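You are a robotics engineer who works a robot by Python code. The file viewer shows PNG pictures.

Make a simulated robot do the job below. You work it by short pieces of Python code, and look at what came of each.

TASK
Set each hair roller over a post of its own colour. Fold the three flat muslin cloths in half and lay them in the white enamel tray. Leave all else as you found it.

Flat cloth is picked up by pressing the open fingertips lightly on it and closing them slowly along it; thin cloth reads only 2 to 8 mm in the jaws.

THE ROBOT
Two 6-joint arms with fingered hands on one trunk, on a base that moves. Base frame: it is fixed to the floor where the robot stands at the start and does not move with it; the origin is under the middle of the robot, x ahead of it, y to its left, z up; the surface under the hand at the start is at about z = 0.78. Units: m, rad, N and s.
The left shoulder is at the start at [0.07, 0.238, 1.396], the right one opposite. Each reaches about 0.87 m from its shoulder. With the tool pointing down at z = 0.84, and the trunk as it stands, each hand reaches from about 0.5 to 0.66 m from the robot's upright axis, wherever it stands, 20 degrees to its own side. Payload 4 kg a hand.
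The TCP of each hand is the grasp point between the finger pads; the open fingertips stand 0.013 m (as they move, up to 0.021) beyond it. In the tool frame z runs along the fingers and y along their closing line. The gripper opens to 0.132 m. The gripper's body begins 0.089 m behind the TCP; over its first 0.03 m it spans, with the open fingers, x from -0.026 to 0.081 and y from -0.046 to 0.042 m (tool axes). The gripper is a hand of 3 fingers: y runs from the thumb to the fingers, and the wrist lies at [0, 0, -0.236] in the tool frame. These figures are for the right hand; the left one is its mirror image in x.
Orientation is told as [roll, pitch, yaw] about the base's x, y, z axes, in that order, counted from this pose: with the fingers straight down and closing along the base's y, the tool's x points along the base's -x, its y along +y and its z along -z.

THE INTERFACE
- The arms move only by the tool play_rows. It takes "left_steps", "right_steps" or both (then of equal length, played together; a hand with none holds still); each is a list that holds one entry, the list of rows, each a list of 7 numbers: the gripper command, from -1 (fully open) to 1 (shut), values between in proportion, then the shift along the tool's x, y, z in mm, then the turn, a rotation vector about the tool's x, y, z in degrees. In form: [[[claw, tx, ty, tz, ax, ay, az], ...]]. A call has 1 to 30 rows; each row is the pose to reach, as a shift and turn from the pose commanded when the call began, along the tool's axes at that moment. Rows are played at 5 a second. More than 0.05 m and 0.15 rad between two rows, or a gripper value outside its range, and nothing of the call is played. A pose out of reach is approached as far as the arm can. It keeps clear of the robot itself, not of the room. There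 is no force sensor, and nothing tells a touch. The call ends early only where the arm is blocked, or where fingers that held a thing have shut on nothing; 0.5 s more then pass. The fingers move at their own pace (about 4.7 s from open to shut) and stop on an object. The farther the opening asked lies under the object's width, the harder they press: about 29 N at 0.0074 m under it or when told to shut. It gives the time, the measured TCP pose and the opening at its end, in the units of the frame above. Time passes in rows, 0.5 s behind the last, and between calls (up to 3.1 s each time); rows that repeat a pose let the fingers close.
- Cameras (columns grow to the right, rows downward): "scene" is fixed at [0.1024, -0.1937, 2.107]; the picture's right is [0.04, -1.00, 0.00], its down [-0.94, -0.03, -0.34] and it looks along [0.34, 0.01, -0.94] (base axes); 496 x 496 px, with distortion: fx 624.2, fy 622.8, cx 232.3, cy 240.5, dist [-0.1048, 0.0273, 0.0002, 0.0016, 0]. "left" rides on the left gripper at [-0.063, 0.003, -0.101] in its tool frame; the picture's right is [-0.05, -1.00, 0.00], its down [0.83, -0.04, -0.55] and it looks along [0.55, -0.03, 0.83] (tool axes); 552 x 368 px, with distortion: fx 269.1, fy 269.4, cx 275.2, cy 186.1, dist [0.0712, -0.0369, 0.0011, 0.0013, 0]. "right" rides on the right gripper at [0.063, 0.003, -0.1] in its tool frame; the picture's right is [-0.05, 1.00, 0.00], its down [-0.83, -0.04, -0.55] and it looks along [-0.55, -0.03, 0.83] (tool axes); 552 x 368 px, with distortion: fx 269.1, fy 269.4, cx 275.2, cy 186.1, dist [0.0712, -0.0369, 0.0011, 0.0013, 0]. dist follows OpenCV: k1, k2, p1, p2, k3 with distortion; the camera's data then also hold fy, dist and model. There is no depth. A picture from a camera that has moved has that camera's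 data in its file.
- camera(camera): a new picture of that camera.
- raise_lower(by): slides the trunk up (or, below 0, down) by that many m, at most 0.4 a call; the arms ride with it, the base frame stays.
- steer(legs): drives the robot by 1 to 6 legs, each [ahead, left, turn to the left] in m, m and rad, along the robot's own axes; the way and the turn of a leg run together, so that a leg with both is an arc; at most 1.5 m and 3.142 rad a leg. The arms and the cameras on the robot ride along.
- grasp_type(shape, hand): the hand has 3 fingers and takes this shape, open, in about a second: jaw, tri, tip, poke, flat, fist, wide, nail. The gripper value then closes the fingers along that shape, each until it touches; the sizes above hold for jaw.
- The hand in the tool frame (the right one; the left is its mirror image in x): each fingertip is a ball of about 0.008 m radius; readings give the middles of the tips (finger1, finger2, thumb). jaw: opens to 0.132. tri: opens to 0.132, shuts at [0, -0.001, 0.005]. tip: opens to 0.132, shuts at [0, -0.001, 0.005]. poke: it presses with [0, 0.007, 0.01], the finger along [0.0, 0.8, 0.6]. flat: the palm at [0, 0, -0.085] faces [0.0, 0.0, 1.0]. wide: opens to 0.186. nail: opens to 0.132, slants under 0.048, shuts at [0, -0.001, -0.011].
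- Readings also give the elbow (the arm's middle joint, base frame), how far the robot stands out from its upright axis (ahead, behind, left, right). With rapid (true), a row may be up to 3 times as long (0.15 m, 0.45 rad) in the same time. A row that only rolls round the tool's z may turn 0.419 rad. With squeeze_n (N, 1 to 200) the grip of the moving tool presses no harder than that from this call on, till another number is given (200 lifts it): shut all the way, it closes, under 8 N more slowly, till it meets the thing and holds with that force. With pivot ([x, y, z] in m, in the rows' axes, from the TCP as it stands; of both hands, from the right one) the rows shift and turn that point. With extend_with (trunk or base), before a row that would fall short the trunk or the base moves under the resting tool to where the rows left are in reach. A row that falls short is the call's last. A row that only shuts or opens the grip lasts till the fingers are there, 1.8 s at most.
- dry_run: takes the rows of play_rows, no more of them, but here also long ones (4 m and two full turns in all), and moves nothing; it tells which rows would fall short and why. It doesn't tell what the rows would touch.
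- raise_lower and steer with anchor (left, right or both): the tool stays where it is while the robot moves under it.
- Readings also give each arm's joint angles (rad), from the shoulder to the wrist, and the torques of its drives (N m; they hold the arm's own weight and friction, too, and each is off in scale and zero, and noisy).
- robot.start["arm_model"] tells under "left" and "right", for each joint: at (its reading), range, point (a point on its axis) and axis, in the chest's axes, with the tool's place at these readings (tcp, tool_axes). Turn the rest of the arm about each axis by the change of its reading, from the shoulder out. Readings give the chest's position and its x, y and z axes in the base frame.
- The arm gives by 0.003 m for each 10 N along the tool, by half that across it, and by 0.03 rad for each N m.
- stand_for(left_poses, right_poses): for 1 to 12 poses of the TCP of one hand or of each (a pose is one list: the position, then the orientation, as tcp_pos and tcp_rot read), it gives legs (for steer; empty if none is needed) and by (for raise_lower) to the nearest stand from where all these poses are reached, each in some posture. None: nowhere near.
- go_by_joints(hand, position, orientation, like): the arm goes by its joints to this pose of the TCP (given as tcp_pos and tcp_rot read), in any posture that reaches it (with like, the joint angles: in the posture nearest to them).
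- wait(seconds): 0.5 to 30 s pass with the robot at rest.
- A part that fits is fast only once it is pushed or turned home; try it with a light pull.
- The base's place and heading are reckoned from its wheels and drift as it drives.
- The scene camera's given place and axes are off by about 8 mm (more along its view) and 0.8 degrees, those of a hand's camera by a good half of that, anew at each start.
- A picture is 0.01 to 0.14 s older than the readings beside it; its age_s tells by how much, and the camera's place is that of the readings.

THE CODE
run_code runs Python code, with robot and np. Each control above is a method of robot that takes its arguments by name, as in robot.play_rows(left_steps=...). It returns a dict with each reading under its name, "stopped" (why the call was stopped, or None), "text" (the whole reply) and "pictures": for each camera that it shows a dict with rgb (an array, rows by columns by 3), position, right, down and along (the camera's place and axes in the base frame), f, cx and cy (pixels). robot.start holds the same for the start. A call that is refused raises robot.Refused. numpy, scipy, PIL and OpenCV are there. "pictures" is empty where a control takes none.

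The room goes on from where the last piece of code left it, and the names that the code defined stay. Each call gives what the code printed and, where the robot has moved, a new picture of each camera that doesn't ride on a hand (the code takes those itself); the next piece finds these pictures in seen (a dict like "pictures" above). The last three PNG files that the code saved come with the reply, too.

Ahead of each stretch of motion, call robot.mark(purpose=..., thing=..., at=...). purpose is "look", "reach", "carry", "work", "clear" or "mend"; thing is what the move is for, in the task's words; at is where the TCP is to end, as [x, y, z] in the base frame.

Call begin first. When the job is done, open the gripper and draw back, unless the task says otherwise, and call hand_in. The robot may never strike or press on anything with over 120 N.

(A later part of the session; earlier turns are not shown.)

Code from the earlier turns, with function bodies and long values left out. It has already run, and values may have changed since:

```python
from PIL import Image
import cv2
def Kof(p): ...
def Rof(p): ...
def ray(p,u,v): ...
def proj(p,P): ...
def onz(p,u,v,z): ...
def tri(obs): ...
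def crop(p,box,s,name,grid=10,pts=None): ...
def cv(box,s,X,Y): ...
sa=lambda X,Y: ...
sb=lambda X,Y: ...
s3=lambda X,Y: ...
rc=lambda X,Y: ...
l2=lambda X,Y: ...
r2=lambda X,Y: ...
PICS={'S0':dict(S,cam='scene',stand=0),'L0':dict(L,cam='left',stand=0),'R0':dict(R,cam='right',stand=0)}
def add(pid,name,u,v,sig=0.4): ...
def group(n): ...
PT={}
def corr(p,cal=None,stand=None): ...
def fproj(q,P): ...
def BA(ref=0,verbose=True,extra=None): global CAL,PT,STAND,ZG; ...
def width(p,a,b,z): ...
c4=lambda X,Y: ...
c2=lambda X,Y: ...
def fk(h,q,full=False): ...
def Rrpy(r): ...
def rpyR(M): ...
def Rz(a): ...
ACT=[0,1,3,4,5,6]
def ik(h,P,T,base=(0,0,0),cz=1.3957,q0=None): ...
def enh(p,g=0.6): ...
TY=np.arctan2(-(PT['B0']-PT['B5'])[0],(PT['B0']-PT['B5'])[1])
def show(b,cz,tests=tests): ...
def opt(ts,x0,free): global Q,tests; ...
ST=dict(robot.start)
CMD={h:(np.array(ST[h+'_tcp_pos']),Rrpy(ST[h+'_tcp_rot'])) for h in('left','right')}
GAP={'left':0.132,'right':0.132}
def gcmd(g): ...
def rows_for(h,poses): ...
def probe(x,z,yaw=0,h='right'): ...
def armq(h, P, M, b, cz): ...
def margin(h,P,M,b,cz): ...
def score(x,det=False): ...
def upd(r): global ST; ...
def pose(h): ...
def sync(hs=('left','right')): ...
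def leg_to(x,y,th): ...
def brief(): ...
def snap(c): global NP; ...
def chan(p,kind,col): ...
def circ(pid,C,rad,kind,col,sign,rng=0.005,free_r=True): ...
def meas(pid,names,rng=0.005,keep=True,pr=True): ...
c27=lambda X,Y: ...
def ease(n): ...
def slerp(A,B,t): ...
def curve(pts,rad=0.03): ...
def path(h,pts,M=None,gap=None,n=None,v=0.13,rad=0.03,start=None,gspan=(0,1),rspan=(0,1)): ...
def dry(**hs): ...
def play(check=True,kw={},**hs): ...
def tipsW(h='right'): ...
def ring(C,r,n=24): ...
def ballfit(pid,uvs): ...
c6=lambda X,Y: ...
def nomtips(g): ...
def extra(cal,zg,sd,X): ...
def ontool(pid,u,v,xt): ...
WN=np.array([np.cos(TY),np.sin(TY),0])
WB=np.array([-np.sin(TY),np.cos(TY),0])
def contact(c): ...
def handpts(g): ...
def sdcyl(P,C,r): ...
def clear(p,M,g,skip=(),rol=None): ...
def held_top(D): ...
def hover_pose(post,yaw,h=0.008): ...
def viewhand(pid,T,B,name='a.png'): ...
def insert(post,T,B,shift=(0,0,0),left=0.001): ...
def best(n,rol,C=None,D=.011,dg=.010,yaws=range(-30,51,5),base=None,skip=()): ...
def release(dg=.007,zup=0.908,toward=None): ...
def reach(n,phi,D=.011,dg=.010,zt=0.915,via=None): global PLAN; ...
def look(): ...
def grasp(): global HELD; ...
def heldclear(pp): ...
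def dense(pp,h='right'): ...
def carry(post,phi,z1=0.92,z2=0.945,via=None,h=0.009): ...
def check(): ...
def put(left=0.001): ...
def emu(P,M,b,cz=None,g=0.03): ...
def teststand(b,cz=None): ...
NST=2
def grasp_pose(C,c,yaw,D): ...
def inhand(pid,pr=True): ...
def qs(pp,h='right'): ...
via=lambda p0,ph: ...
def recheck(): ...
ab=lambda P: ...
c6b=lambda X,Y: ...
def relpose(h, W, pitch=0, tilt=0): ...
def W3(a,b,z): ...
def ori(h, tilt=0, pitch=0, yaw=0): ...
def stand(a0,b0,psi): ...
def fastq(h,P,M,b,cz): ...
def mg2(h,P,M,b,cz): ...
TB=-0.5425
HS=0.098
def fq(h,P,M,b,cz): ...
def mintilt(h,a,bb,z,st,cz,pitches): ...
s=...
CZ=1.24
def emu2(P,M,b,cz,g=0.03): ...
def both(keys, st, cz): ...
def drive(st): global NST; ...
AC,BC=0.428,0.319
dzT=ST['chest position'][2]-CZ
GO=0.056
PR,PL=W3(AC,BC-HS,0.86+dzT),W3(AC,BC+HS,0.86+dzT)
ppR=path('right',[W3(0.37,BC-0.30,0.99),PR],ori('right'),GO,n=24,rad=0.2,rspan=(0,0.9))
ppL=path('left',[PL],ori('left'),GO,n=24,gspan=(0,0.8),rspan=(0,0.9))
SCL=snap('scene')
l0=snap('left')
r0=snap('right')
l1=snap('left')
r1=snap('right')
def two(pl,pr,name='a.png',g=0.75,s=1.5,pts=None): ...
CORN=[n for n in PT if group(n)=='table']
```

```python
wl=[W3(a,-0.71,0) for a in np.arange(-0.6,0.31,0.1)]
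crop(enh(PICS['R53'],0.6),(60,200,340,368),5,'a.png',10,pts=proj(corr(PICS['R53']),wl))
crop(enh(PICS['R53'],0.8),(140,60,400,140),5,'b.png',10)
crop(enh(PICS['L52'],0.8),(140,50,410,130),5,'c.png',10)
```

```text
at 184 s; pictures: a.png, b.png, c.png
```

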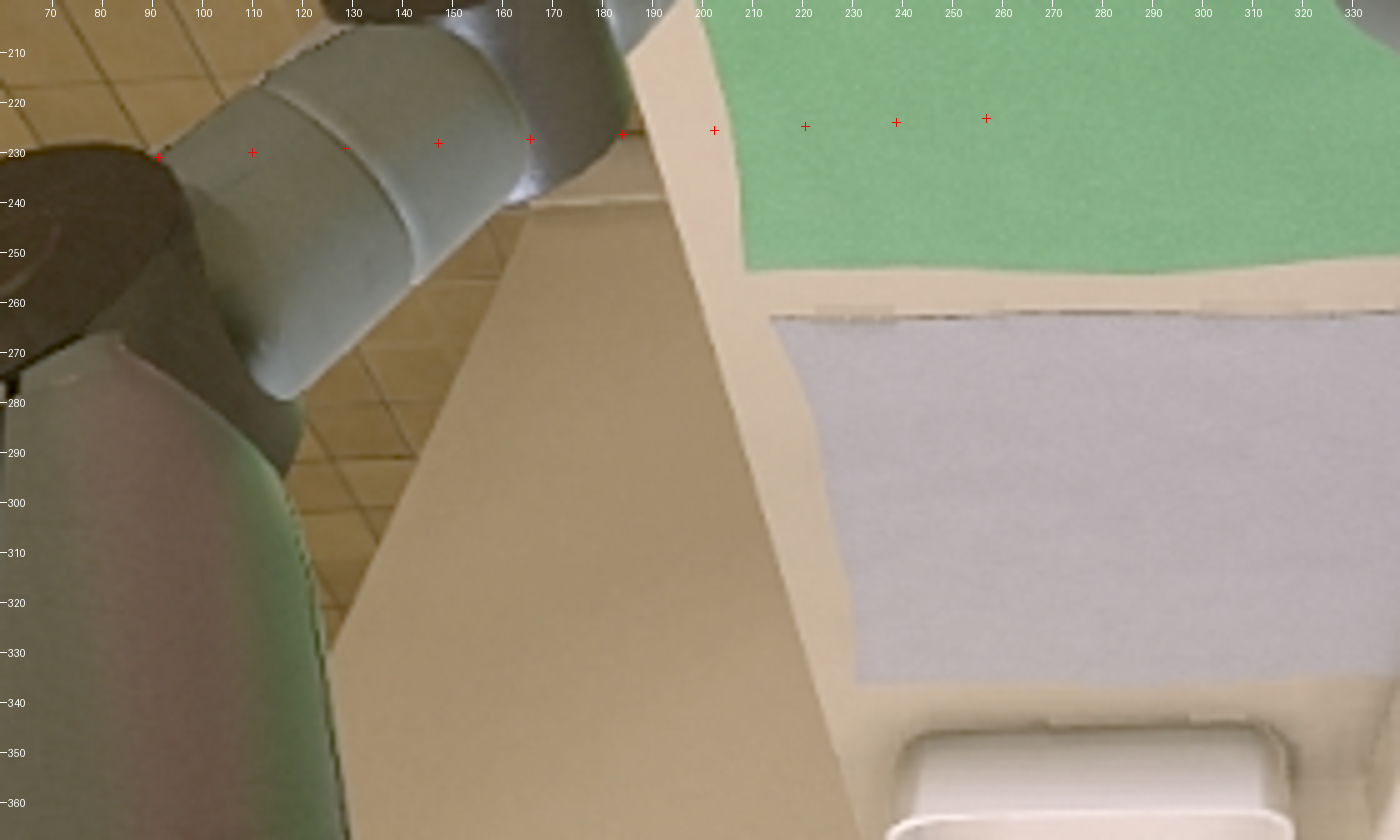

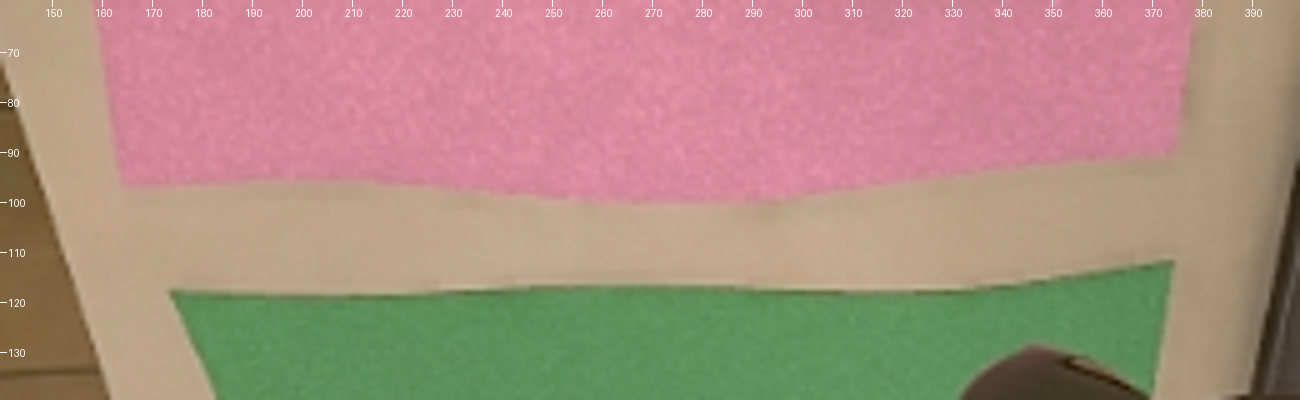

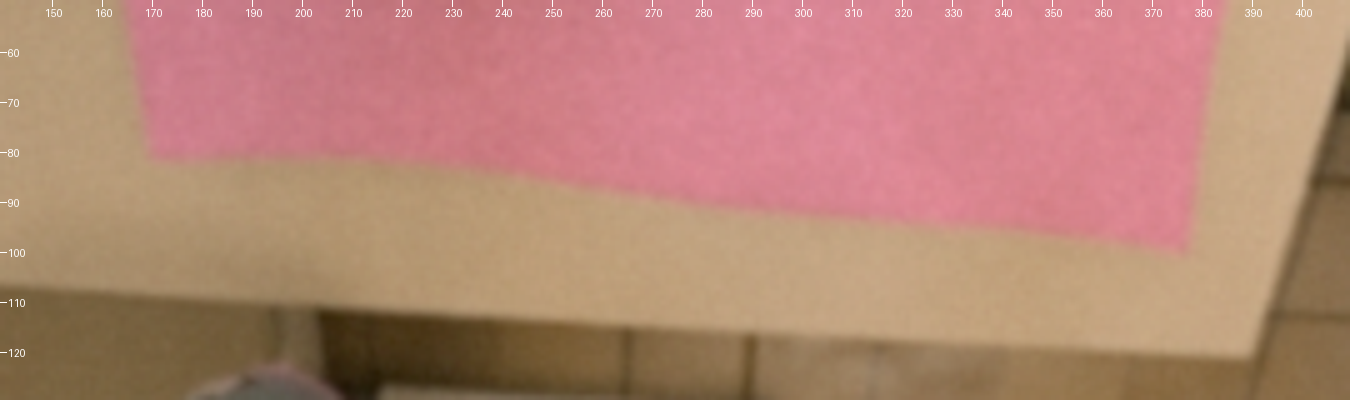

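```python
Rq=corr(PICS['R53']);Lq=corr(PICS['L52']);ZC=0.781
def onb(q,u,v,b):
    d=ray(q,u,v);o=q['position'];return ab(o+d*(b-o@WB)/(d@WB))
print('tray foot',ab(onz(Rq,270,345,.78)),'rim',onb(Rq,270,361.5,-0.392),onb(Rq,270,361.5,-0.398),'wall end',onb(Rq,165,241,-0.72),onb(Rq,126,329,-0.72))
NR=ab(onz(Rq,*cv((140,60),5,121,187),ZC));FR=ab(onz(Rq,*cv((140,60),5,1174,153),ZC));MR=ab(onz(Rq,*cv((140,60),5,660,203),ZC))
FL=ab(onz(Lq,*cv((140,50),5,151,160),ZC));NL=ab(onz(Lq,*cv((140,50),5,1188,254),ZC));ML=ab(onz(Lq,*cv((140,50),5,665,203),ZC))
print(NR,FR,MR,'\n',NL,FL,ML)
for n,xy in dict(greyNR=(856,684),greyNL=(772,318),greenNR=(746,271)).items(): print(n,ab(onz(Rq,*cv((60,200),5,*xy),ZC)),ab(PT[n]) if n in PT else '')
# cloth outlines from the scene
def mask(p,col):
    I=cv2.GaussianBlur(p['rgb'],(0,0),0.7).astype(float);R_,G_,B_=I[...,0],I[...,1],I[...,2];s=I.sum(2)+1
    return {'pink':((R_+B_-2*G_)/s>0.10),'green':((2*G_-R_-B_)/s>0.16),'grey':((B_-R_)/s>-0.035)}[col]
def ortho(p,a0,a1,b0,b1,z=0.781,res=0.001):
    A,B=np.meshgrid(np.arange(a1,a0,-res),np.arange(b1,b0,-res),indexing='ij')
    P=A.reshape(-1,1)*WN+B.reshape(-1,1)*WB+[0,0,z];uv=fproj(p,P).astype(np.float32)
    return cv2.remap(p['rgb'],uv[:,0].reshape(A.shape),uv[:,1].reshape(A.shape),cv2.INTER_CUBIC)
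def showortho(p,a0,a1,b0,b1,z,name,res=0.001,step=0.05):
    from PIL import ImageDraw
    im=Image.fromarray(ortho(p,a0,a1,b0,b1,z,res));d=ImageDraw.Draw(im)
    for a in np.arange(np.ceil(a0/step)*step,a1,step):
        d.text((2,(a1-a)/res-5),'%.2f'%a,fill='black')
        for b in np.arange(np.ceil(b0/step)*step,b1,step):
            X,Y=(b1-b)/res,(a1-a)/res;d.line([X-3,Y,X+3,Y],fill='red');d.line([X,Y-3,X,Y+3],fill='red')
    for b in np.arange(np.ceil(b0/step)*step,b1,step): d.text(((b1-b)/res-12,2),'%.2f'%b,fill='black')
    im.save(name)
showortho(corr(PICS[SCL]),0.26,0.62,-0.72,0.46,0.781,'a.png',0.0008)
```

```text
tray foot [ 0.3934 -0.4015  0.78  ] rim [ 0.3941 -0.392   0.8194] [ 0.3937 -0.398   0.8168] wall end [-0.1751 -0.72    0.0937] [-0.1701 -0.72    0.5451]
[0.2993 0.1957 0.781 ] [0.5511 0.1914 0.781 ] [0.4283 0.1864 0.781 ] 
 [0.3007 0.4441 0.781 ] [0.5527 0.4387 0.781 ] [0.4299 0.4396 0.781 ]
greyNR [ 0.3049 -0.354   0.781 ] [ 0.3088 -0.3526  0.7809]
greyNL [ 0.3076 -0.1038  0.781 ] 
greenNR [ 0.3026 -0.0787  0.781 ] [ 0.3053 -0.0783  0.7809]
at 184 s; pictures: a.png
```

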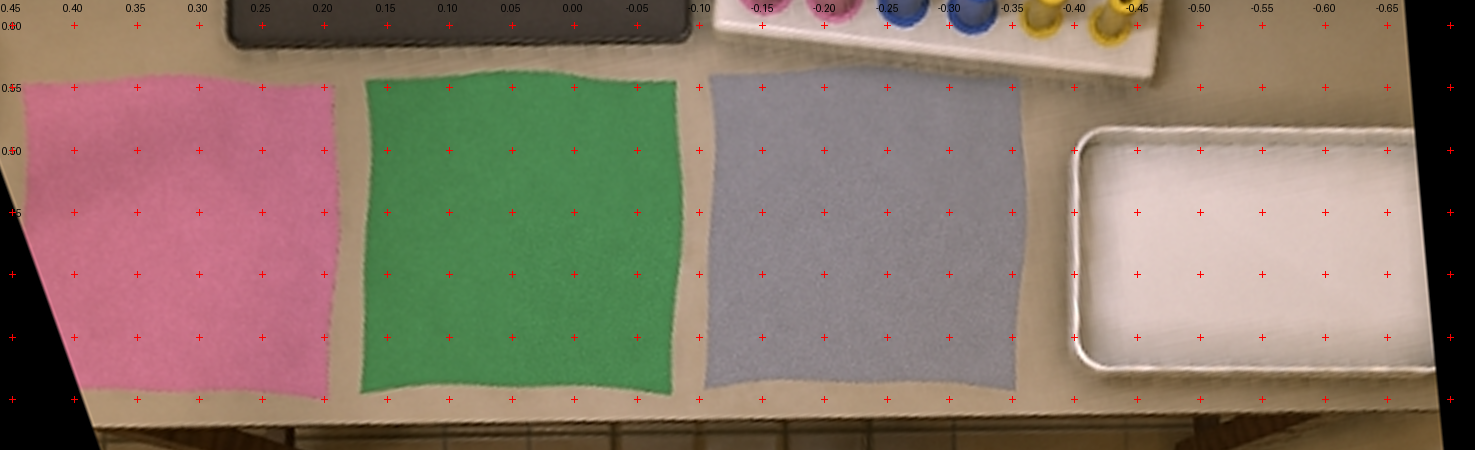

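```python
AC,BC,HS=0.4275,0.3145,0.099
for h,e in(('right',[-.0012,-.0004,-.0009]),('left',[-.0009,.0012,.0003])): CMD[h]=(CMD[h][0]+e,CMD[h][1])
robot.mark(purpose='reach',thing='pink muslin cloth',at=W3(AC,BC-HS,0.7915).tolist())
cz0=ST['chest position'][2]
r=robot.raise_lower(by=float(CZ-cz0));upd(r);brief()
for h in CMD:
    CMD[h]=(CMD[h][0]+[0,0,ST['chest position'][2]-cz0],CMD[h][1]);print(h,(pose(h)[0]-CMD[h][0])*1000,ST[h+'_joint torques'])
def down(z,n=6):
    o={}
    for h,s in(('right',-1),('left',1)):
        P=W3(AC,BC+s*HS,z);o[h]=path(h,[P+[0,0,0.03],P],ori(h),GO,n=n,rad=0.02)
    return o
o=down(0.7915,7);print([round(x[0][2],4) for x in o['right']])
play(**o)
for h in CMD: print(h,ST[h+'_joint torques'],ST[h+'_fingertips'])
l=snap('left');r_=snap('right');two(l,r_)
```

```text
left [0.4893 0.3426 0.862 ] [  0.   -0.3 -99.4] gap 0.0565 q [0.826, -0.271, 0.0, 0.974, -0.182, -1.81, 0.161]
right [0.457  0.1475 0.8604] [  0.1  -0.2 -99.4] gap 0.0547 q [0.826, -0.265, 0.0, 0.97, -0.188, -1.806, 0.148]
t 186.3 base [-0.1453, 0.3521, -0.168] chest [-0.1435, 0.3522, 1.2406] stopped None
left [-0.2483  0.03    1.1   ] [17.32, -3.14, -0.1, 5.1, 0.28, 0.12, 0.09]
right [-0.1863 -0.1102  0.7   ] [16.48, -3.88, -0.88, 5.98, 0.0, 0.01, 0.01]
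[np.float64(0.8561), np.float64(0.8466), np.float64(0.8331), np.float64(0.8183), np.float64(0.8047), np.float64(0.7951), np.float64(0.7915)]
right t 188.2 pos [0.4574 0.1425 0.7949] err mm [ 0.4 -0.2  3.4] deg [-0.22 -0.25  0.01] gap 0.0553 cz 1.2408
left t 188.2 pos [0.4894 0.3382 0.7946] err mm [0.  0.2 3.1] deg [-0.33 -0.24  0.12] gap 0.0563 cz 1.2408
left [13.95, -3.96, -0.17, 3.73, 0.38, -0.14, 0.1] [[-0.012, 0.0357, 0.0049], [0.0128, 0.0358, 0.0045], [0.0001, -0.0366, 0.0042]]
right [12.83, -3.17, -0.79, 3.82, 0.07, 0.08, 0.0] [[0.0116, 0.0362, 0.0051], [-0.0121, 0.0355, 0.0046], [-0.0003, -0.0373, 0.0039]]
at 188 s; pictures: scene, a.png
```

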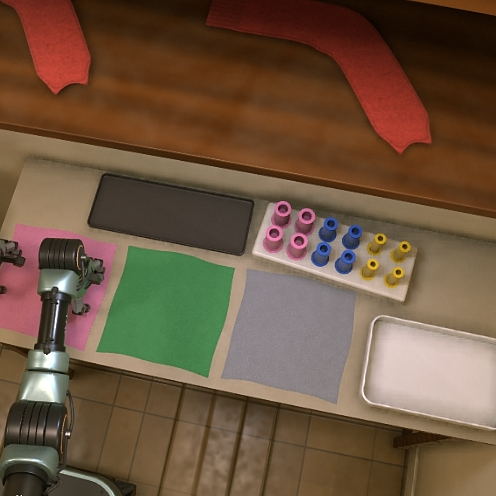

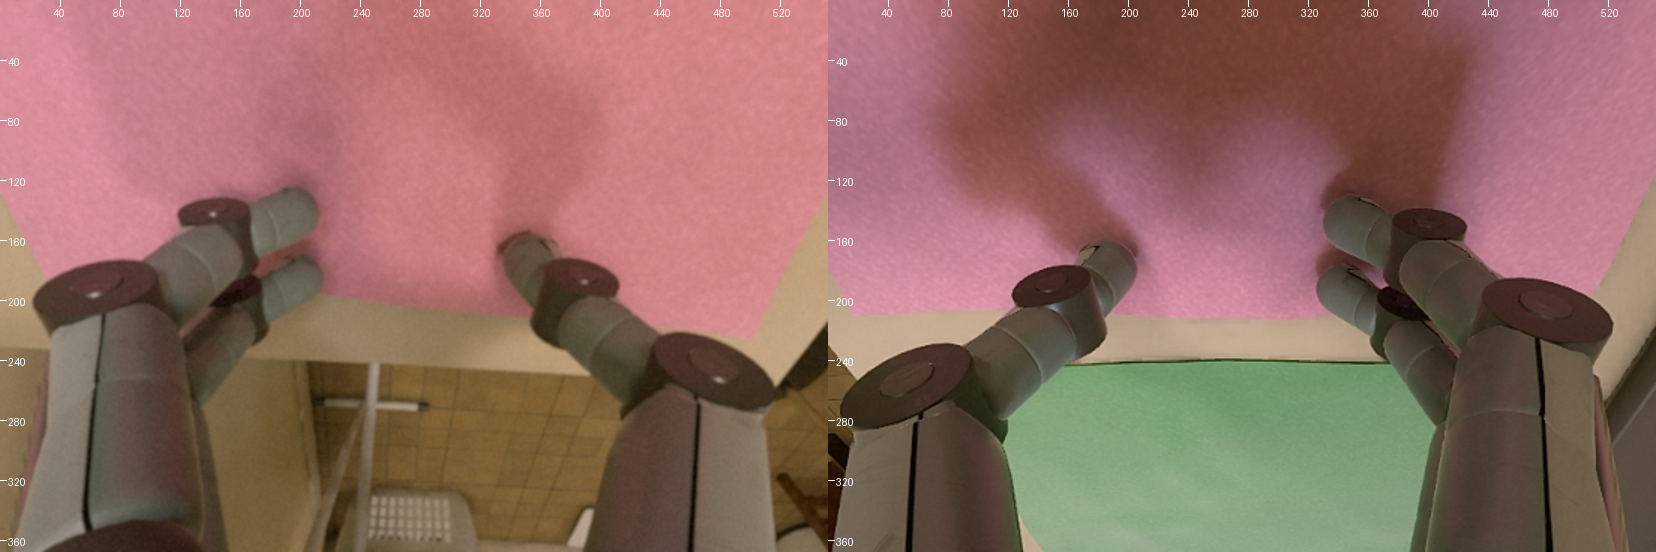

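```python
def pinch(n=13):
    o={h:[(CMD[h][0],CMD[h][1],max(0,GAP[h]*(1-(k+1)/n))) for k in range(n+2)] for h in CMD}
    r=play(kw=dict(squeeze_n=200),**o)
    for h in CMD: print(h,ST[h+'_joint torques'],ST[h+'_fingertips'])
robot.mark(purpose='work',thing='pink muslin cloth',at=CMD['right'][0].tolist())
pinch()
l=snap('left');r_=snap('right');two(l,r_)
s=snap('scene');crop(PICS[s],(0,200,160,380),5,'b.png',20)
```

```text
left t 189.9 pos [0.49   0.3379 0.7952] err mm [ 0.6 -0.1  3.7] deg [-0.25 -0.48  0.24] gap 0.0475 cz 1.2405
right t 189.9 pos [0.4569 0.1426 0.7952] err mm [-0.1 -0.1  3.7] deg [-0.21 -0.2   0.01] gap 0.0515 cz 1.2405
STOPPED stopped in row 2 (right hand): the held thing left the tool; the commanded pose is now the measured one t: 189.9
left_tcp_pos: [0.49, 0.3379, 0.7952]
left_tcp_rot: [0.009, -0.003, -1.731]
left_finger_gap: 0.0475
left_shape: jaw
left_fingertips: [[-0.012, 0.0328, 0.006], [0.0122, 0.0299, 0.0048], [-0.0001, -0.0329, 0.004]]
left_joint angles: [0.819, -0.258, 0.0, 0.775, -0.175, -1.597, 0.19]
left_joint torques: [15.92, -3.41, -0.57, 4.61, 0.24, 0.38, 0.08]
left_elbow: [0.191, 0.453, 1.051]
right_tcp_p
Traceback (most recent call last):
  File "code59", line 7, in <module>
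    pinch()
    ~~~~~^^
  File "code59", line 4, in pinch
    r=play(kw=dict(squeeze_n=200),**o)
  File "code17", line 38, in play
    if r['stopped']: print('STOPPED',r['stopped'],r['text'][:400]);sync(list(hs));raise RuntimeError('stopped')
                                                                                  ^^^^^^^^^^^^^^^^^^^^^^^^^^^^^
RuntimeError: stopped
at 190 s; pictures: scene
```

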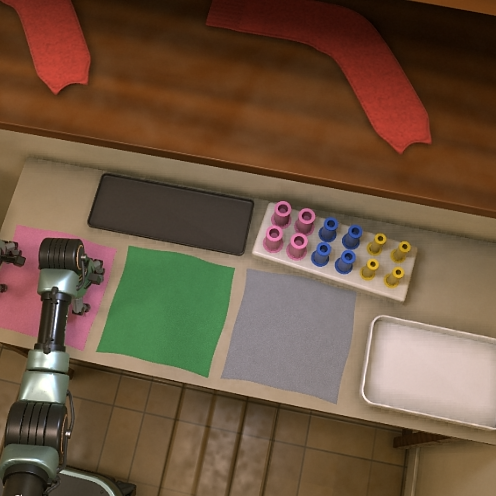

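```python
print(ST['text'])
l=snap('left');r_=snap('right');two(l,r_)
```

```text
t: 189.9
left_tcp_pos: [0.49, 0.3379, 0.7952]
left_tcp_rot: [0.009, -0.003, -1.731]
left_finger_gap: 0.0475
left_shape: jaw
left_fingertips: [[-0.012, 0.0328, 0.006], [0.0122, 0.0299, 0.0048], [-0.0001, -0.0329, 0.004]]
left_joint angles: [0.819, -0.258, 0.0, 0.775, -0.175, -1.597, 0.19]
left_joint torques: [15.92, -3.41, -0.57, 4.61, 0.24, 0.38, 0.08]
left_elbow: [0.191, 0.453, 1.051]
right_tcp_pos: [0.4569, 0.1426, 0.7952]
right_tcp_rot: [0.004, -0.003, -1.735]
right_finger_gap: 0.0515
right_shape: jaw
right_fingertips: [[0.0123, 0.0325, 0.006], [-0.0116, 0.0327, 0.0048], [0.0002, -0.036, 0.0041]]
right_joint angles: [0.813, -0.237, 0.0, 0.789, -0.166, -1.611, 0.162]
right_joint torques: [14.66, -3.94, -0.86, 5.91, -0.26, 0.26, -0.1]
right_elbow: [0.138, 0.14, 1.048]
left joints allow a turn about the tool's z of: [3.142, -2.793]
right joints allow a turn about the tool's z of: [2.793, -3.142]
trunk travel left (down, up): [-0.687, 0.253]
robot x, y, heading: [-0.1454, 0.3521, -0.168]
stands out: [0.7, 0.27, 0.3, 0.3]
chest position: [-0.1449, 0.3523, 1.2405]
chest axes: [[0.9858, -0.1677, -0.0021], [0.1677, 0.9858, 0.0], [0.0021, -0.0004, 1.0]]
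stopped in row 2 (right hand): the held thing left the tool; the commanded pose is now the measured one
at 190 s; pictures: a.png
```

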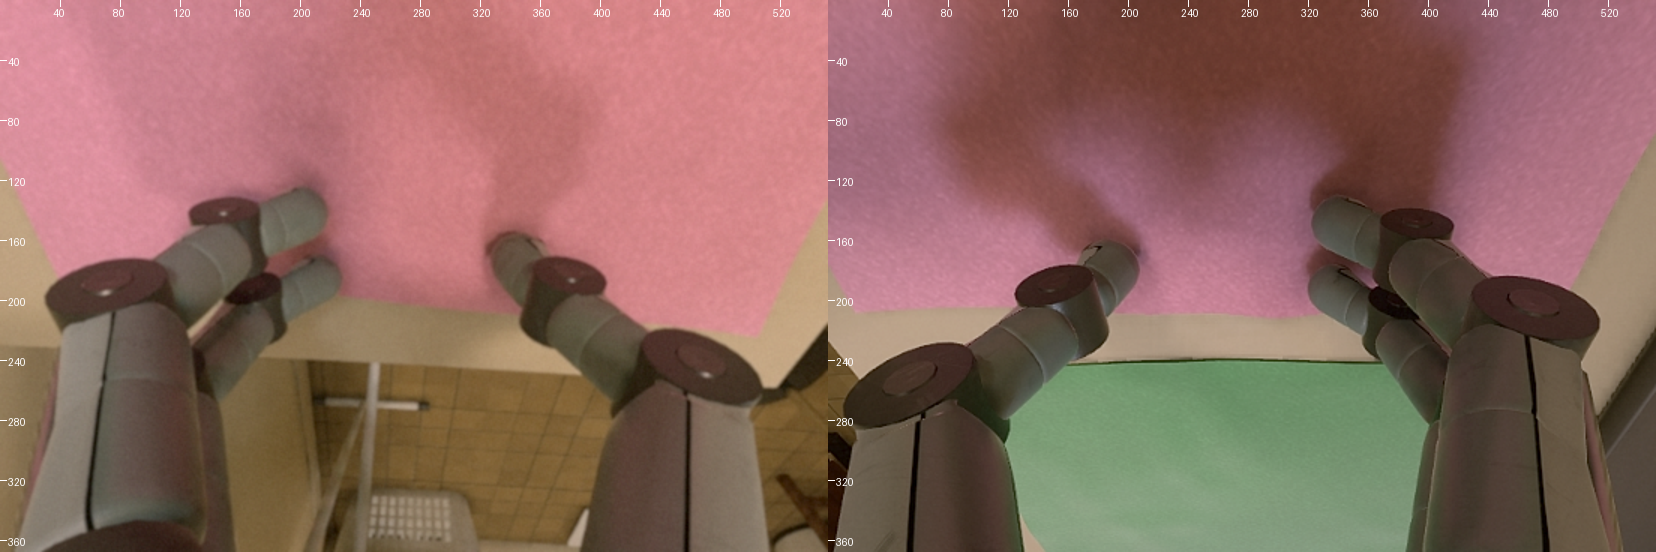

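```python
GAP.update(left=0.0475,right=0.0515)
def pinch(z=0.7928,n=11):
    o={h:[(np.r_[CMD[h][0][:2],z],CMD[h][1],max(0,GAP[h]*(1-(k+1)/n))) for k in range(n+2)] for h in CMD}
    r=play(kw=dict(squeeze_n=200),**o)
    for h in CMD: print(h,ST[h+'_joint torques'],ST[h+'_fingertips'])
try: pinch()
except RuntimeError as e: print(e)
l=snap('left');r_=snap('right');two(l,r_)
s=snap('scene');crop(PICS[s],(0,200,160,380),5,'b.png',20)
```

```text
left t 191.4 pos [0.4903 0.3372 0.7951] err mm [ 0.3 -0.7  2.3] deg [-0.09  0.13 -0.12] gap 0.041 cz 1.2405
right t 191.4 pos [0.4581 0.1424 0.7953] err mm [ 1.2 -0.2  2.5] deg [-0.08 -0.45 -0.11] gap 0.0473 cz 1.2405
STOPPED stopped in row 2 (left hand): the held thing left the tool; the commanded pose is now the measured one t: 191.4
left_tcp_pos: [0.4903, 0.3372, 0.7951]
left_tcp_rot: [0.007, -0.005, -1.733]
left_finger_gap: 0.041
left_shape: jaw
left_fingertips: [[-0.0123, 0.0299, 0.0057], [0.0118, 0.0287, 0.0045], [0.0007, -0.0303, 0.0042]]
left_joint angles: [0.822, -0.258, 0.0, 0.768, -0.171, -1.597, 0.19]
left_joint torques: [14.71, -3.76, -0.22, 4.62, 0.19, 0.05, 0.08]
left_elbow: [0.191, 0.453, 1.052]
right_tc
stopped
at 191 s; pictures: scene, a.png, b.png
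```

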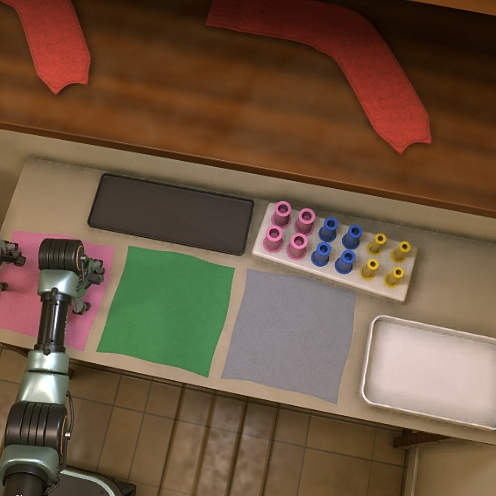

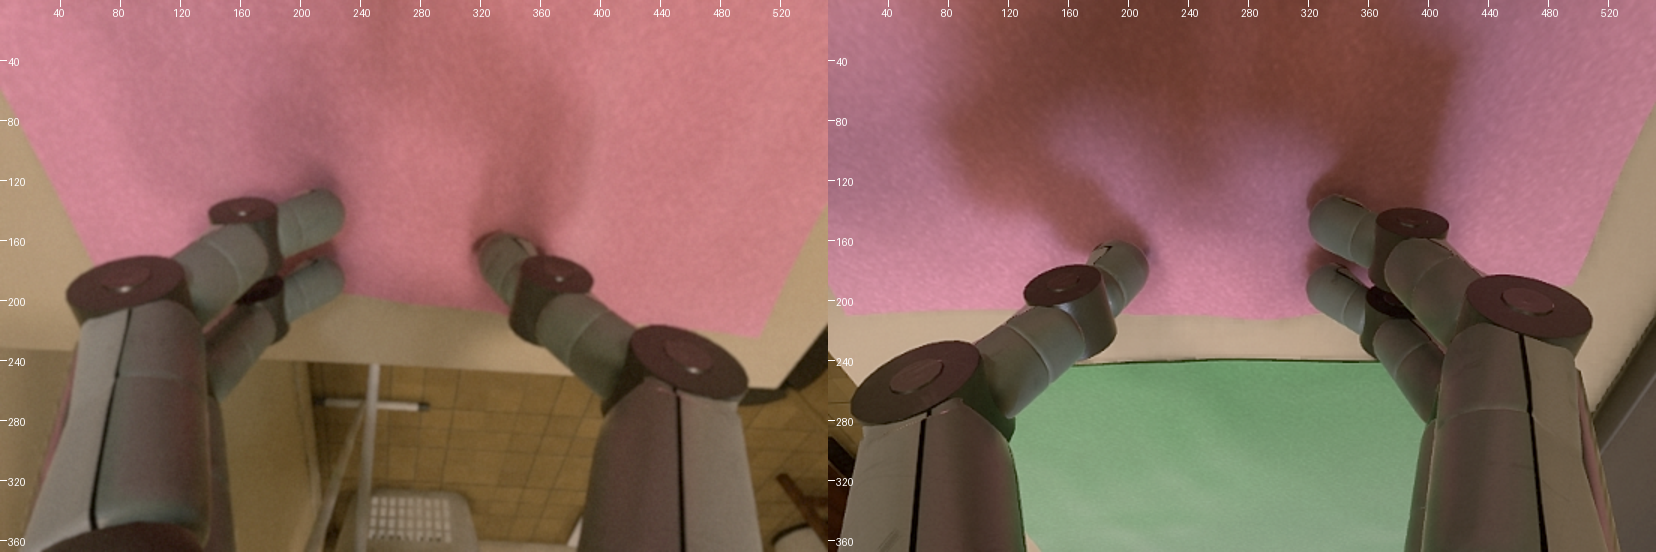

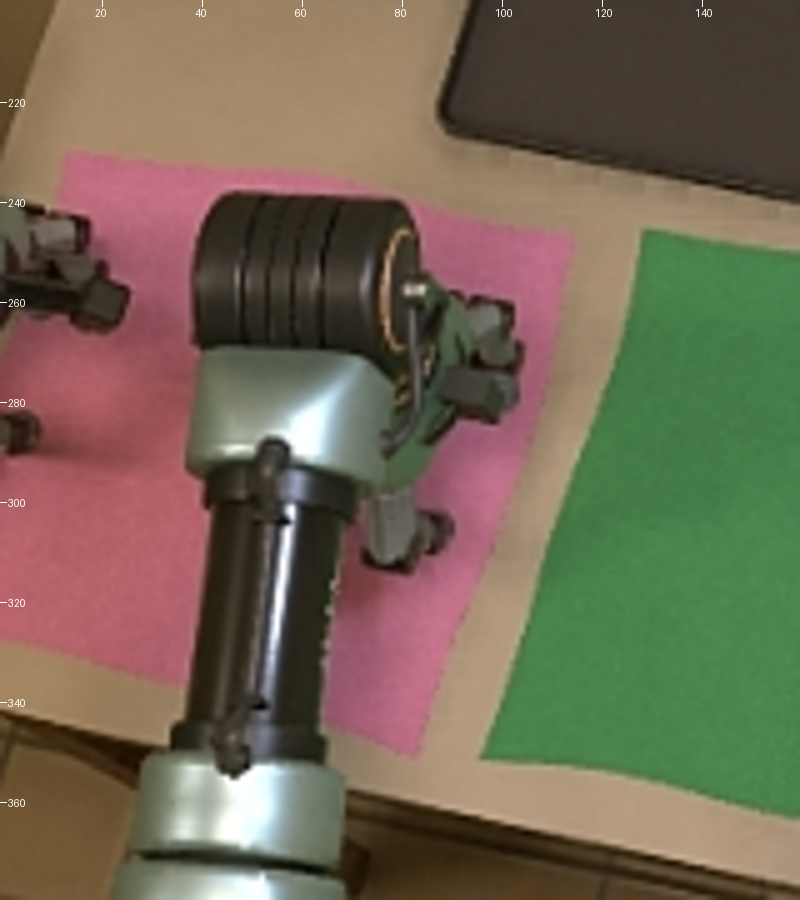

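```python
print([k for k in PICS][-12:])
def stack(names,out,horizontal=False):
    ims=[Image.open(n) for n in names]
    W=sum(i.width for i in ims) if horizontal else max(i.width for i in ims);H=max(i.height for i in ims) if horizontal else sum(i.height for i in ims)
    im=Image.new('RGB',(W,H));o=0
    for i in ims: im.paste(i,(o,0) if horizontal else (0,o));o+=i.width if horizontal else i.height
    im.save(out)
    import os
    for n in names: os.remove(n)
ks=list(PICS)
Ls=[k for k in ks if k[0]=='L'][-3:];Rs=[k for k in ks if k[0]=='R'][-3:]
for i,k in enumerate(Ls): showortho(corr(PICS[k]),0.27,0.59,0.33,0.47,0.782,f'_{i}.png',0.0006,0.025)
for i,k in enumerate(Rs): showortho(corr(PICS[k]),0.27,0.59,0.16,0.30,0.782,f'_{i+3}.png',0.0006,0.025)
stack([f'_{i}.png' for i in range(6)],'a.png',True)
showortho(corr(PICS[SCL]),0.27,0.59,0.15,0.47,0.782,'_0.png',0.0006,0.025);showortho(corr(PICS[s]),0.27,0.59,0.15,0.47,0.782,'_1.png',0.0006,0.025);stack(['_0.png','_1.png'],'b.png',True)
```

```text
['S49', 'L50', 'R51', 'L52', 'R53', 'L54', 'R55', 'L56', 'R57', 'L58', 'R59', 'S60']
at 191 s; pictures: a.png, b.png
```

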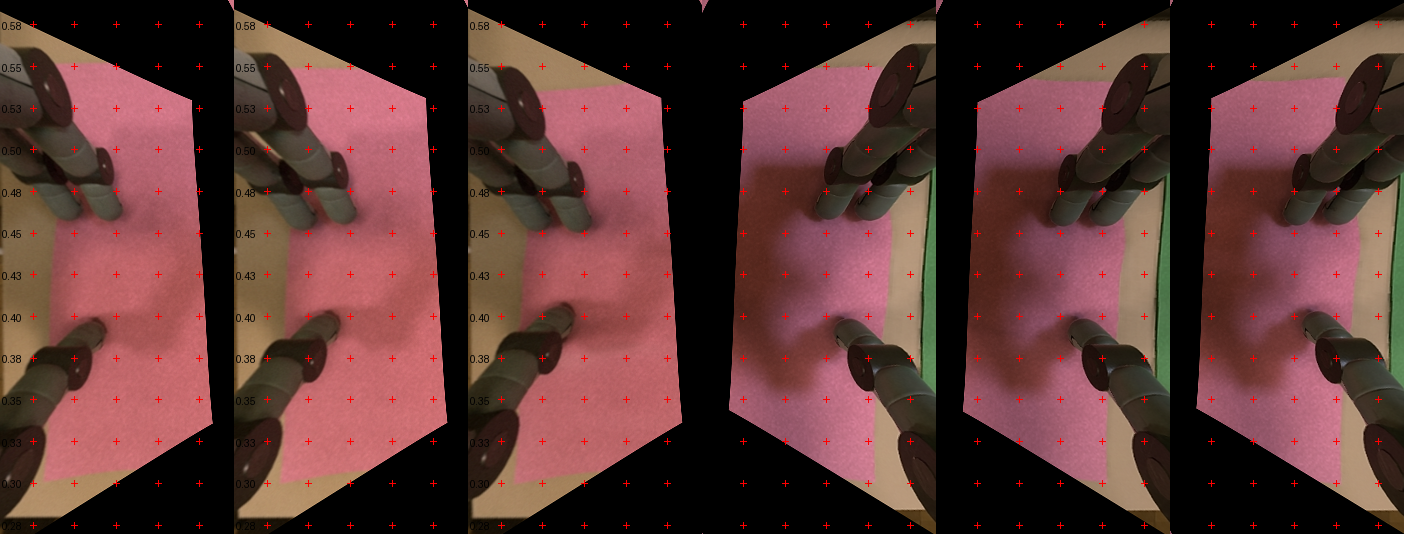

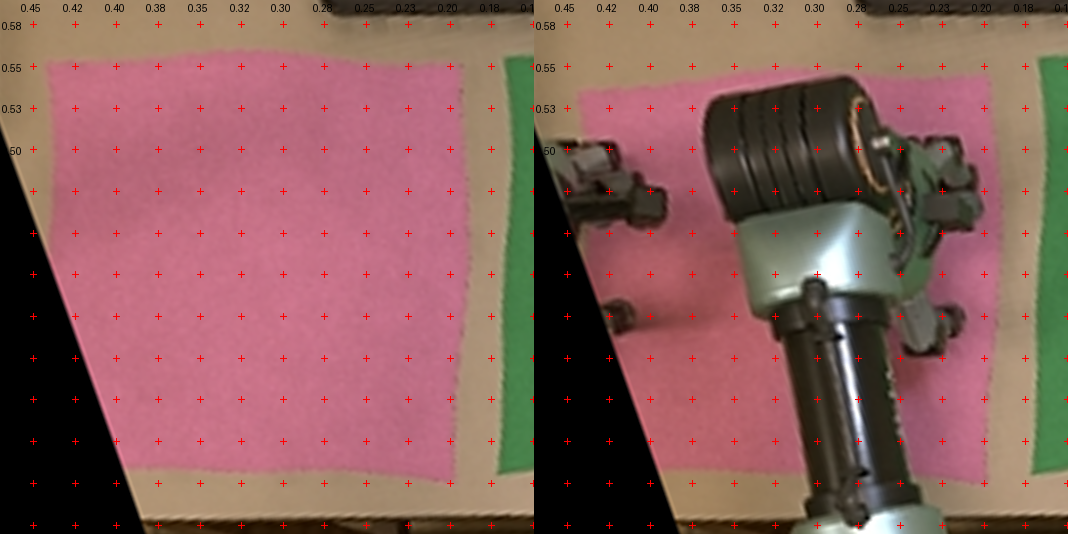

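```python
def flow(k0,k1,b0,b1,a0=0.31,a1=0.55,res=0.0004):
    def o(k):
        I=ortho(corr(PICS[k]),a0-.03,a1+.03,b0-.01,b1+.01,0.782,res).astype(np.float32).mean(2)
        return (cv2.GaussianBlur(I,(0,0),1.2)-cv2.GaussianBlur(I,(0,0),5))/(cv2.GaussianBlur(I,(0,0),5)+5)
    A,B=o(k0),o(k1);out=[]
    for a in np.arange(a0,a1,0.012):
        y=int((a1+.03-a)/res);T=A[y-15:y+15,25:-25];Sx=B[max(0,y-70):y+70,10:-10]
        m=cv2.matchTemplate(Sx,T,cv2.TM_CCOEFF_NORMED);_,mx,_,loc=cv2.minMaxLoc(m)
        out.append(f'{a:.3f}:{-(loc[1]+max(0,y-70)-(y-15))*res*1000:.1f}({mx:.2f})')
    print(k0,k1,' '.join(out))
flow('R55','R57',0.24,0.275);flow('R55','R59',0.24,0.275);flow('L54','L56',0.36,0.395);flow('L54','L58',0.36,0.395)
crop(enh(PICS['R59'],0.8),(130,60,400,260),4,'_0.png',20);crop(enh(PICS['L58'],0.8),(130,60,400,260),4,'_1.png',20);stack(['_0.png','_1.png'],'a.png')
```

```text
R55 R57 0.310:-0.4(1.00) 0.322:0.0(1.00) 0.334:-0.4(1.00) 0.346:-0.8(0.96) 0.358:-1.2(0.91) 0.370:-1.6(0.82) 0.382:-2.4(0.70) 0.394:-4.0(0.67) 0.406:-4.0(0.71) 0.418:-4.4(0.69) 0.430:-4.8(0.72) 0.442:-5.2(0.77) 0.454:-5.6(0.78) 0.466:-6.0(0.57) 0.478:0.4(0.72) 0.490:-2.4(0.88) 0.502:18.0(0.95) 0.514:0.0(0.97) 0.526:-0.4(0.99) 0.538:22.0(1.00) 0.550:10.0(1.00)
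R55 R59 0.310:0.4(1.00) 0.322:-2.8(1.00) 0.334:0.8(1.00) 0.346:2.8(0.79) 0.358:-2.0(0.82) 0.370:-2.4(0.81) 0.382:-2.4(0.86) 0.394:-2.8(0.78) 0.406:-3.2(0.77) 0.418:-4.0(0.75) 0.430:-4.8(0.65) 0.442:-5.6(0.76) 0.454:-6.0(0.81) 0.466:-2.0(0.49) 0.478:-8.0(0.77) 0.490:-1.6(0.89) 0.502:-8.4(0.98) 0.514:-8.8(0.98) 0.526:2.0(0.99) 0.538:1.6(1.00) 0.550:0.0(1.00)
L54 L56 0.310:0.4(1.00) 0.322:0.4(1.00) 0.334:0.0(0.86) 0.346:-0.4(0.85) 0.358:-0.4(0.84) 0.370:-0.8(0.84) 0.382:-0.8(0.81) 0.394:-0.8(0.79) 0.406:-0.8(0.68) 0.418:-1.2(0.87) 0.430:-1.2(0.84) 0.442:-1.6(0.80) 0.454:-2.0(0.83) 0.466:-2.0(0.81) 0.478:-2.8(0.73) 0.490:-3.2(0.83) 0.502:-3.6(0.87) 0.514:-3.6(0.82) 0.526:1.6(0.96) 0.538:1.2(1.00) 0.550:17.2(1.00)
L54 L58 0.310:-21.6(1.00) 0.322:1.2(1.00) 0.334:-0.8(0.81) 0.346:-1.6(0.88) 0.358:-2.0(0.85) 0.370:-2.4(0.72) 0.382:-3.6(0.32) 0.394:-6.4(0.46) 0.406:-6.0(0.41) 0.418:-8.4(0.25) 0.430:-8.0(0.29) 0.442:-10.4(0.51) 0.454:-10.8(0.60) 0.466:-11.2(0.44) 0.478:-11.6(0.68) 0.490:-11.2(0.73) 0.502:-12.8(0.54) 0.514:-13.6(0.56) 0.526:0.8(0.96) 0.538:2.0(1.00) 0.550:17.6(1.00)
at 191 s; pictures: a.png
```

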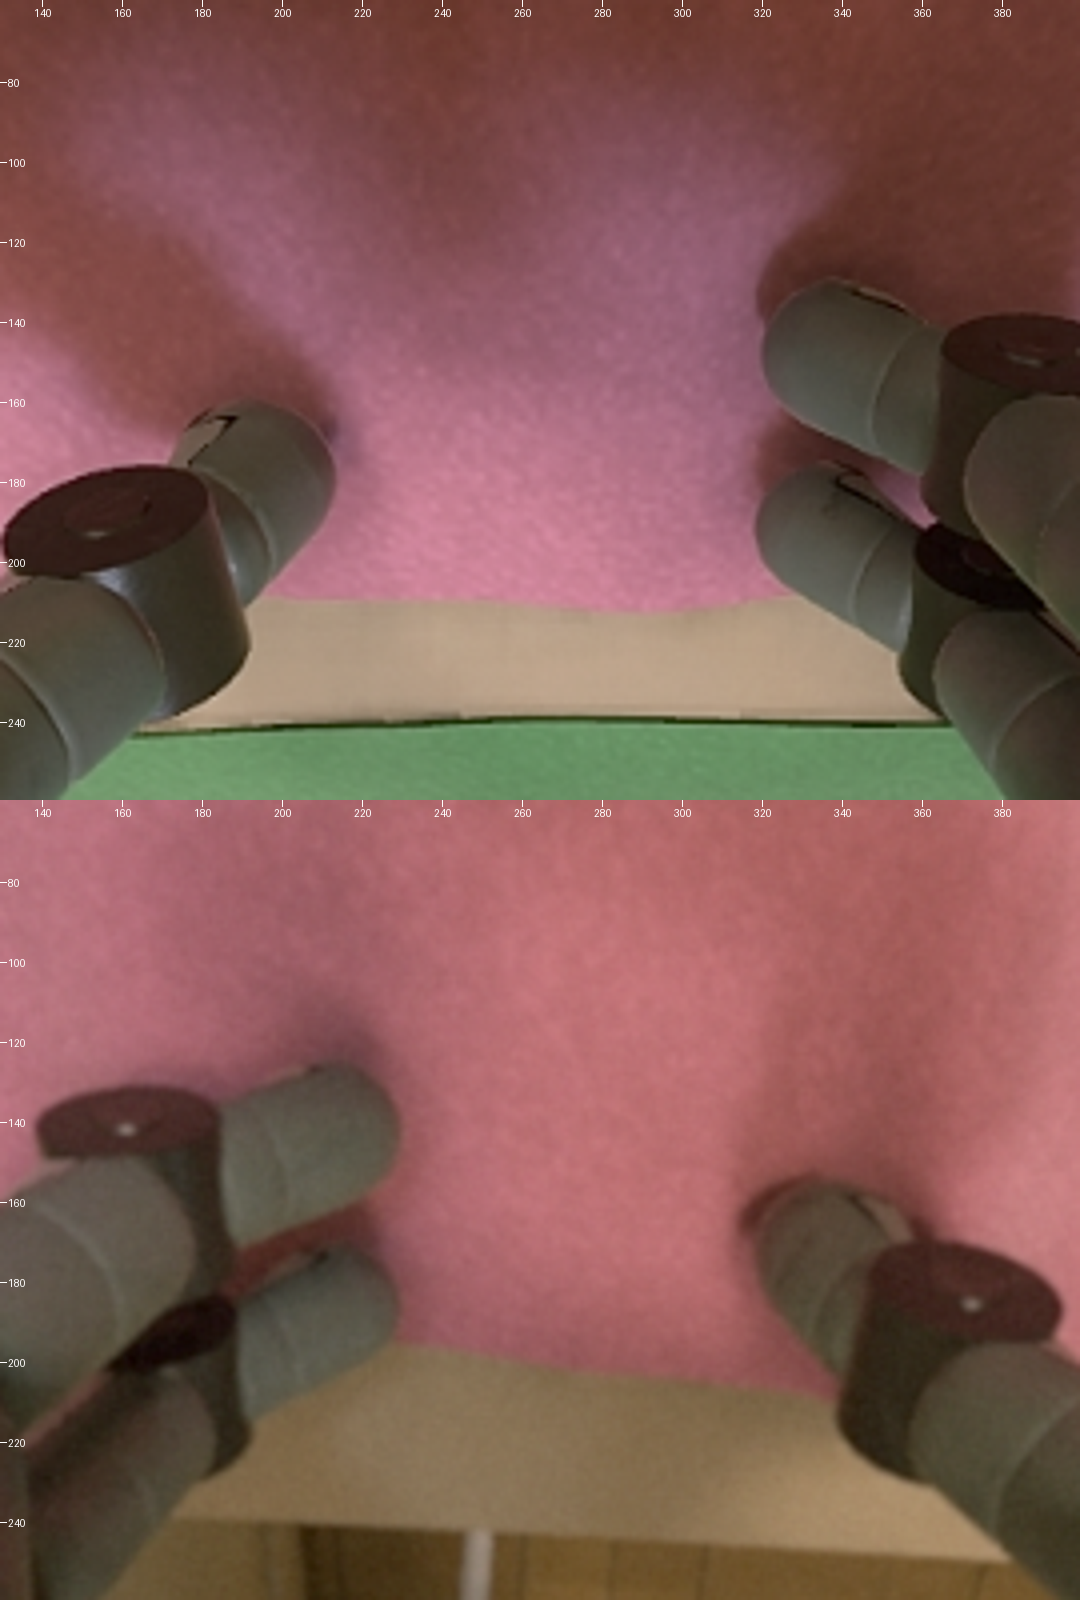

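```python
def shut(z,pitch=1.0,n=8):
    o={h:[(np.r_[CMD[h][0][:2],z],ori(h,0,pitch),0.0) for k in range(n)] for h in CMD}
    try: play(**o)
    except RuntimeError as e: print(e)
    for h in CMD: print(h,ST[h+'_finger_gap'],ST[h+'_joint torques'],ST[h+'_fingertips'])
shut(0.7925)
l=snap('left');r_=snap('right');two(l,r_)
s=snap('scene');showortho(corr(PICS[s]),0.27,0.59,0.15,0.47,0.782,'b.png',0.0006,0.025)
```

```text
left t 193.5 pos [0.4901 0.3374 0.7952] err mm [-0.2  0.2  2.7] deg [-0.17 -0.    0.01] gap 0.0392 cz 1.2406
right t 193.5 pos [0.4583 0.1424 0.7953] err mm [0.2 0.  2.8] deg [-0.06  0.33 -0.11] gap 0.0473 cz 1.2406
left 0.0392 [13.63, -2.83, -0.31, 3.04, -0.03, 0.34, 0.07] [[-0.0113, 0.0282, 0.0053], [0.0125, 0.0288, 0.0055], [0.0007, -0.0285, 0.0041]]
right 0.0473 [13.18, -3.01, -0.87, 4.31, -0.02, 0.39, -0.01] [[0.0122, 0.0317, 0.0045], [-0.0127, 0.0326, 0.0051], [0.0002, -0.0334, 0.0046]]
at 194 s; pictures: scene, a.png, b.png
```

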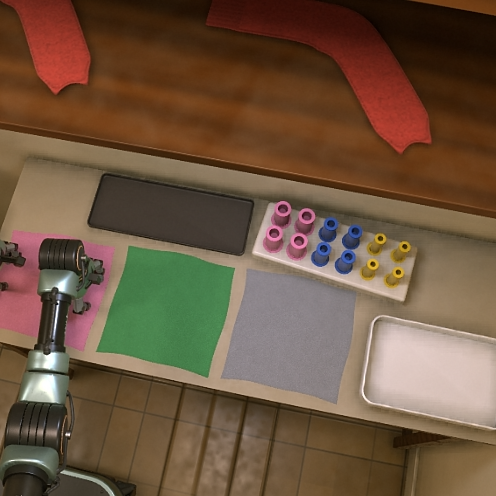

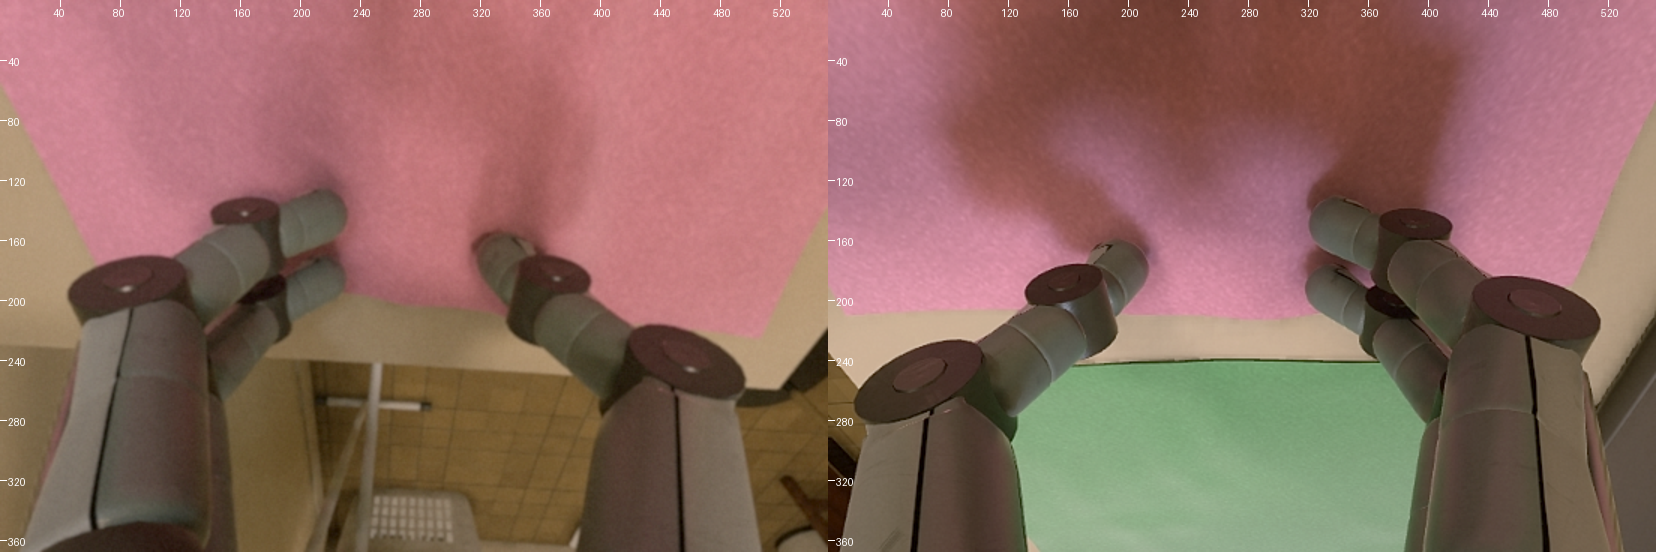

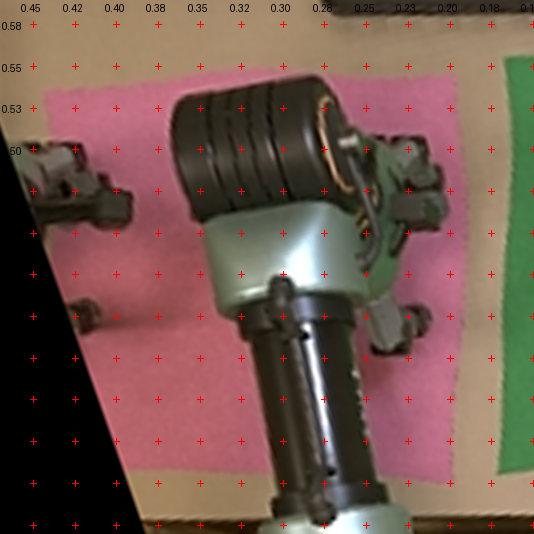

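```python
zs=[0.7932,0.7938,0.7942,0.7945,0.7945,0.7945,0.7945,0.7945]
o={h:[(np.r_[CMD[h][0][:2],z],CMD[h][1],0.0) for z in zs] for h in CMD}
try: play(**o)
except RuntimeError as e: print(e)
for h in CMD: print(h,ST[h+'_finger_gap'],ST[h+'_joint torques'],ST[h+'_fingertips'])
l=snap('left');r_=snap('right');two(l,r_)
s=snap('scene');showortho(corr(PICS[s]),0.27,0.59,0.15,0.47,0.782,'b.png',0.0006,0.025)
```

```text
left t 195.6 pos [0.4894 0.3375 0.795 ] err mm [-0.9  0.3  0.5] deg [-0.08  0.21  0.01] gap 0.0382 cz 1.2406
right t 195.6 pos [0.4577 0.1425 0.7947] err mm [-0.4  0.1  0.2] deg [-0.08  0.21 -0.11] gap 0.0488 cz 1.2406
left 0.0382 [14.75, -3.4, -0.32, 4.84, 0.12, 0.84, 0.07] [[-0.0113, 0.0282, 0.0053], [0.012, 0.0264, 0.0052], [0.0001, -0.0281, 0.0044]]
right 0.0488 [15.49, -3.39, -0.73, 5.5, 0.0, 0.19, -0.02] [[0.0122, 0.0317, 0.0045], [-0.0124, 0.0313, 0.0051], [-0.0001, -0.0328, 0.0036]]
at 196 s; pictures: scene, a.png, b.png
```

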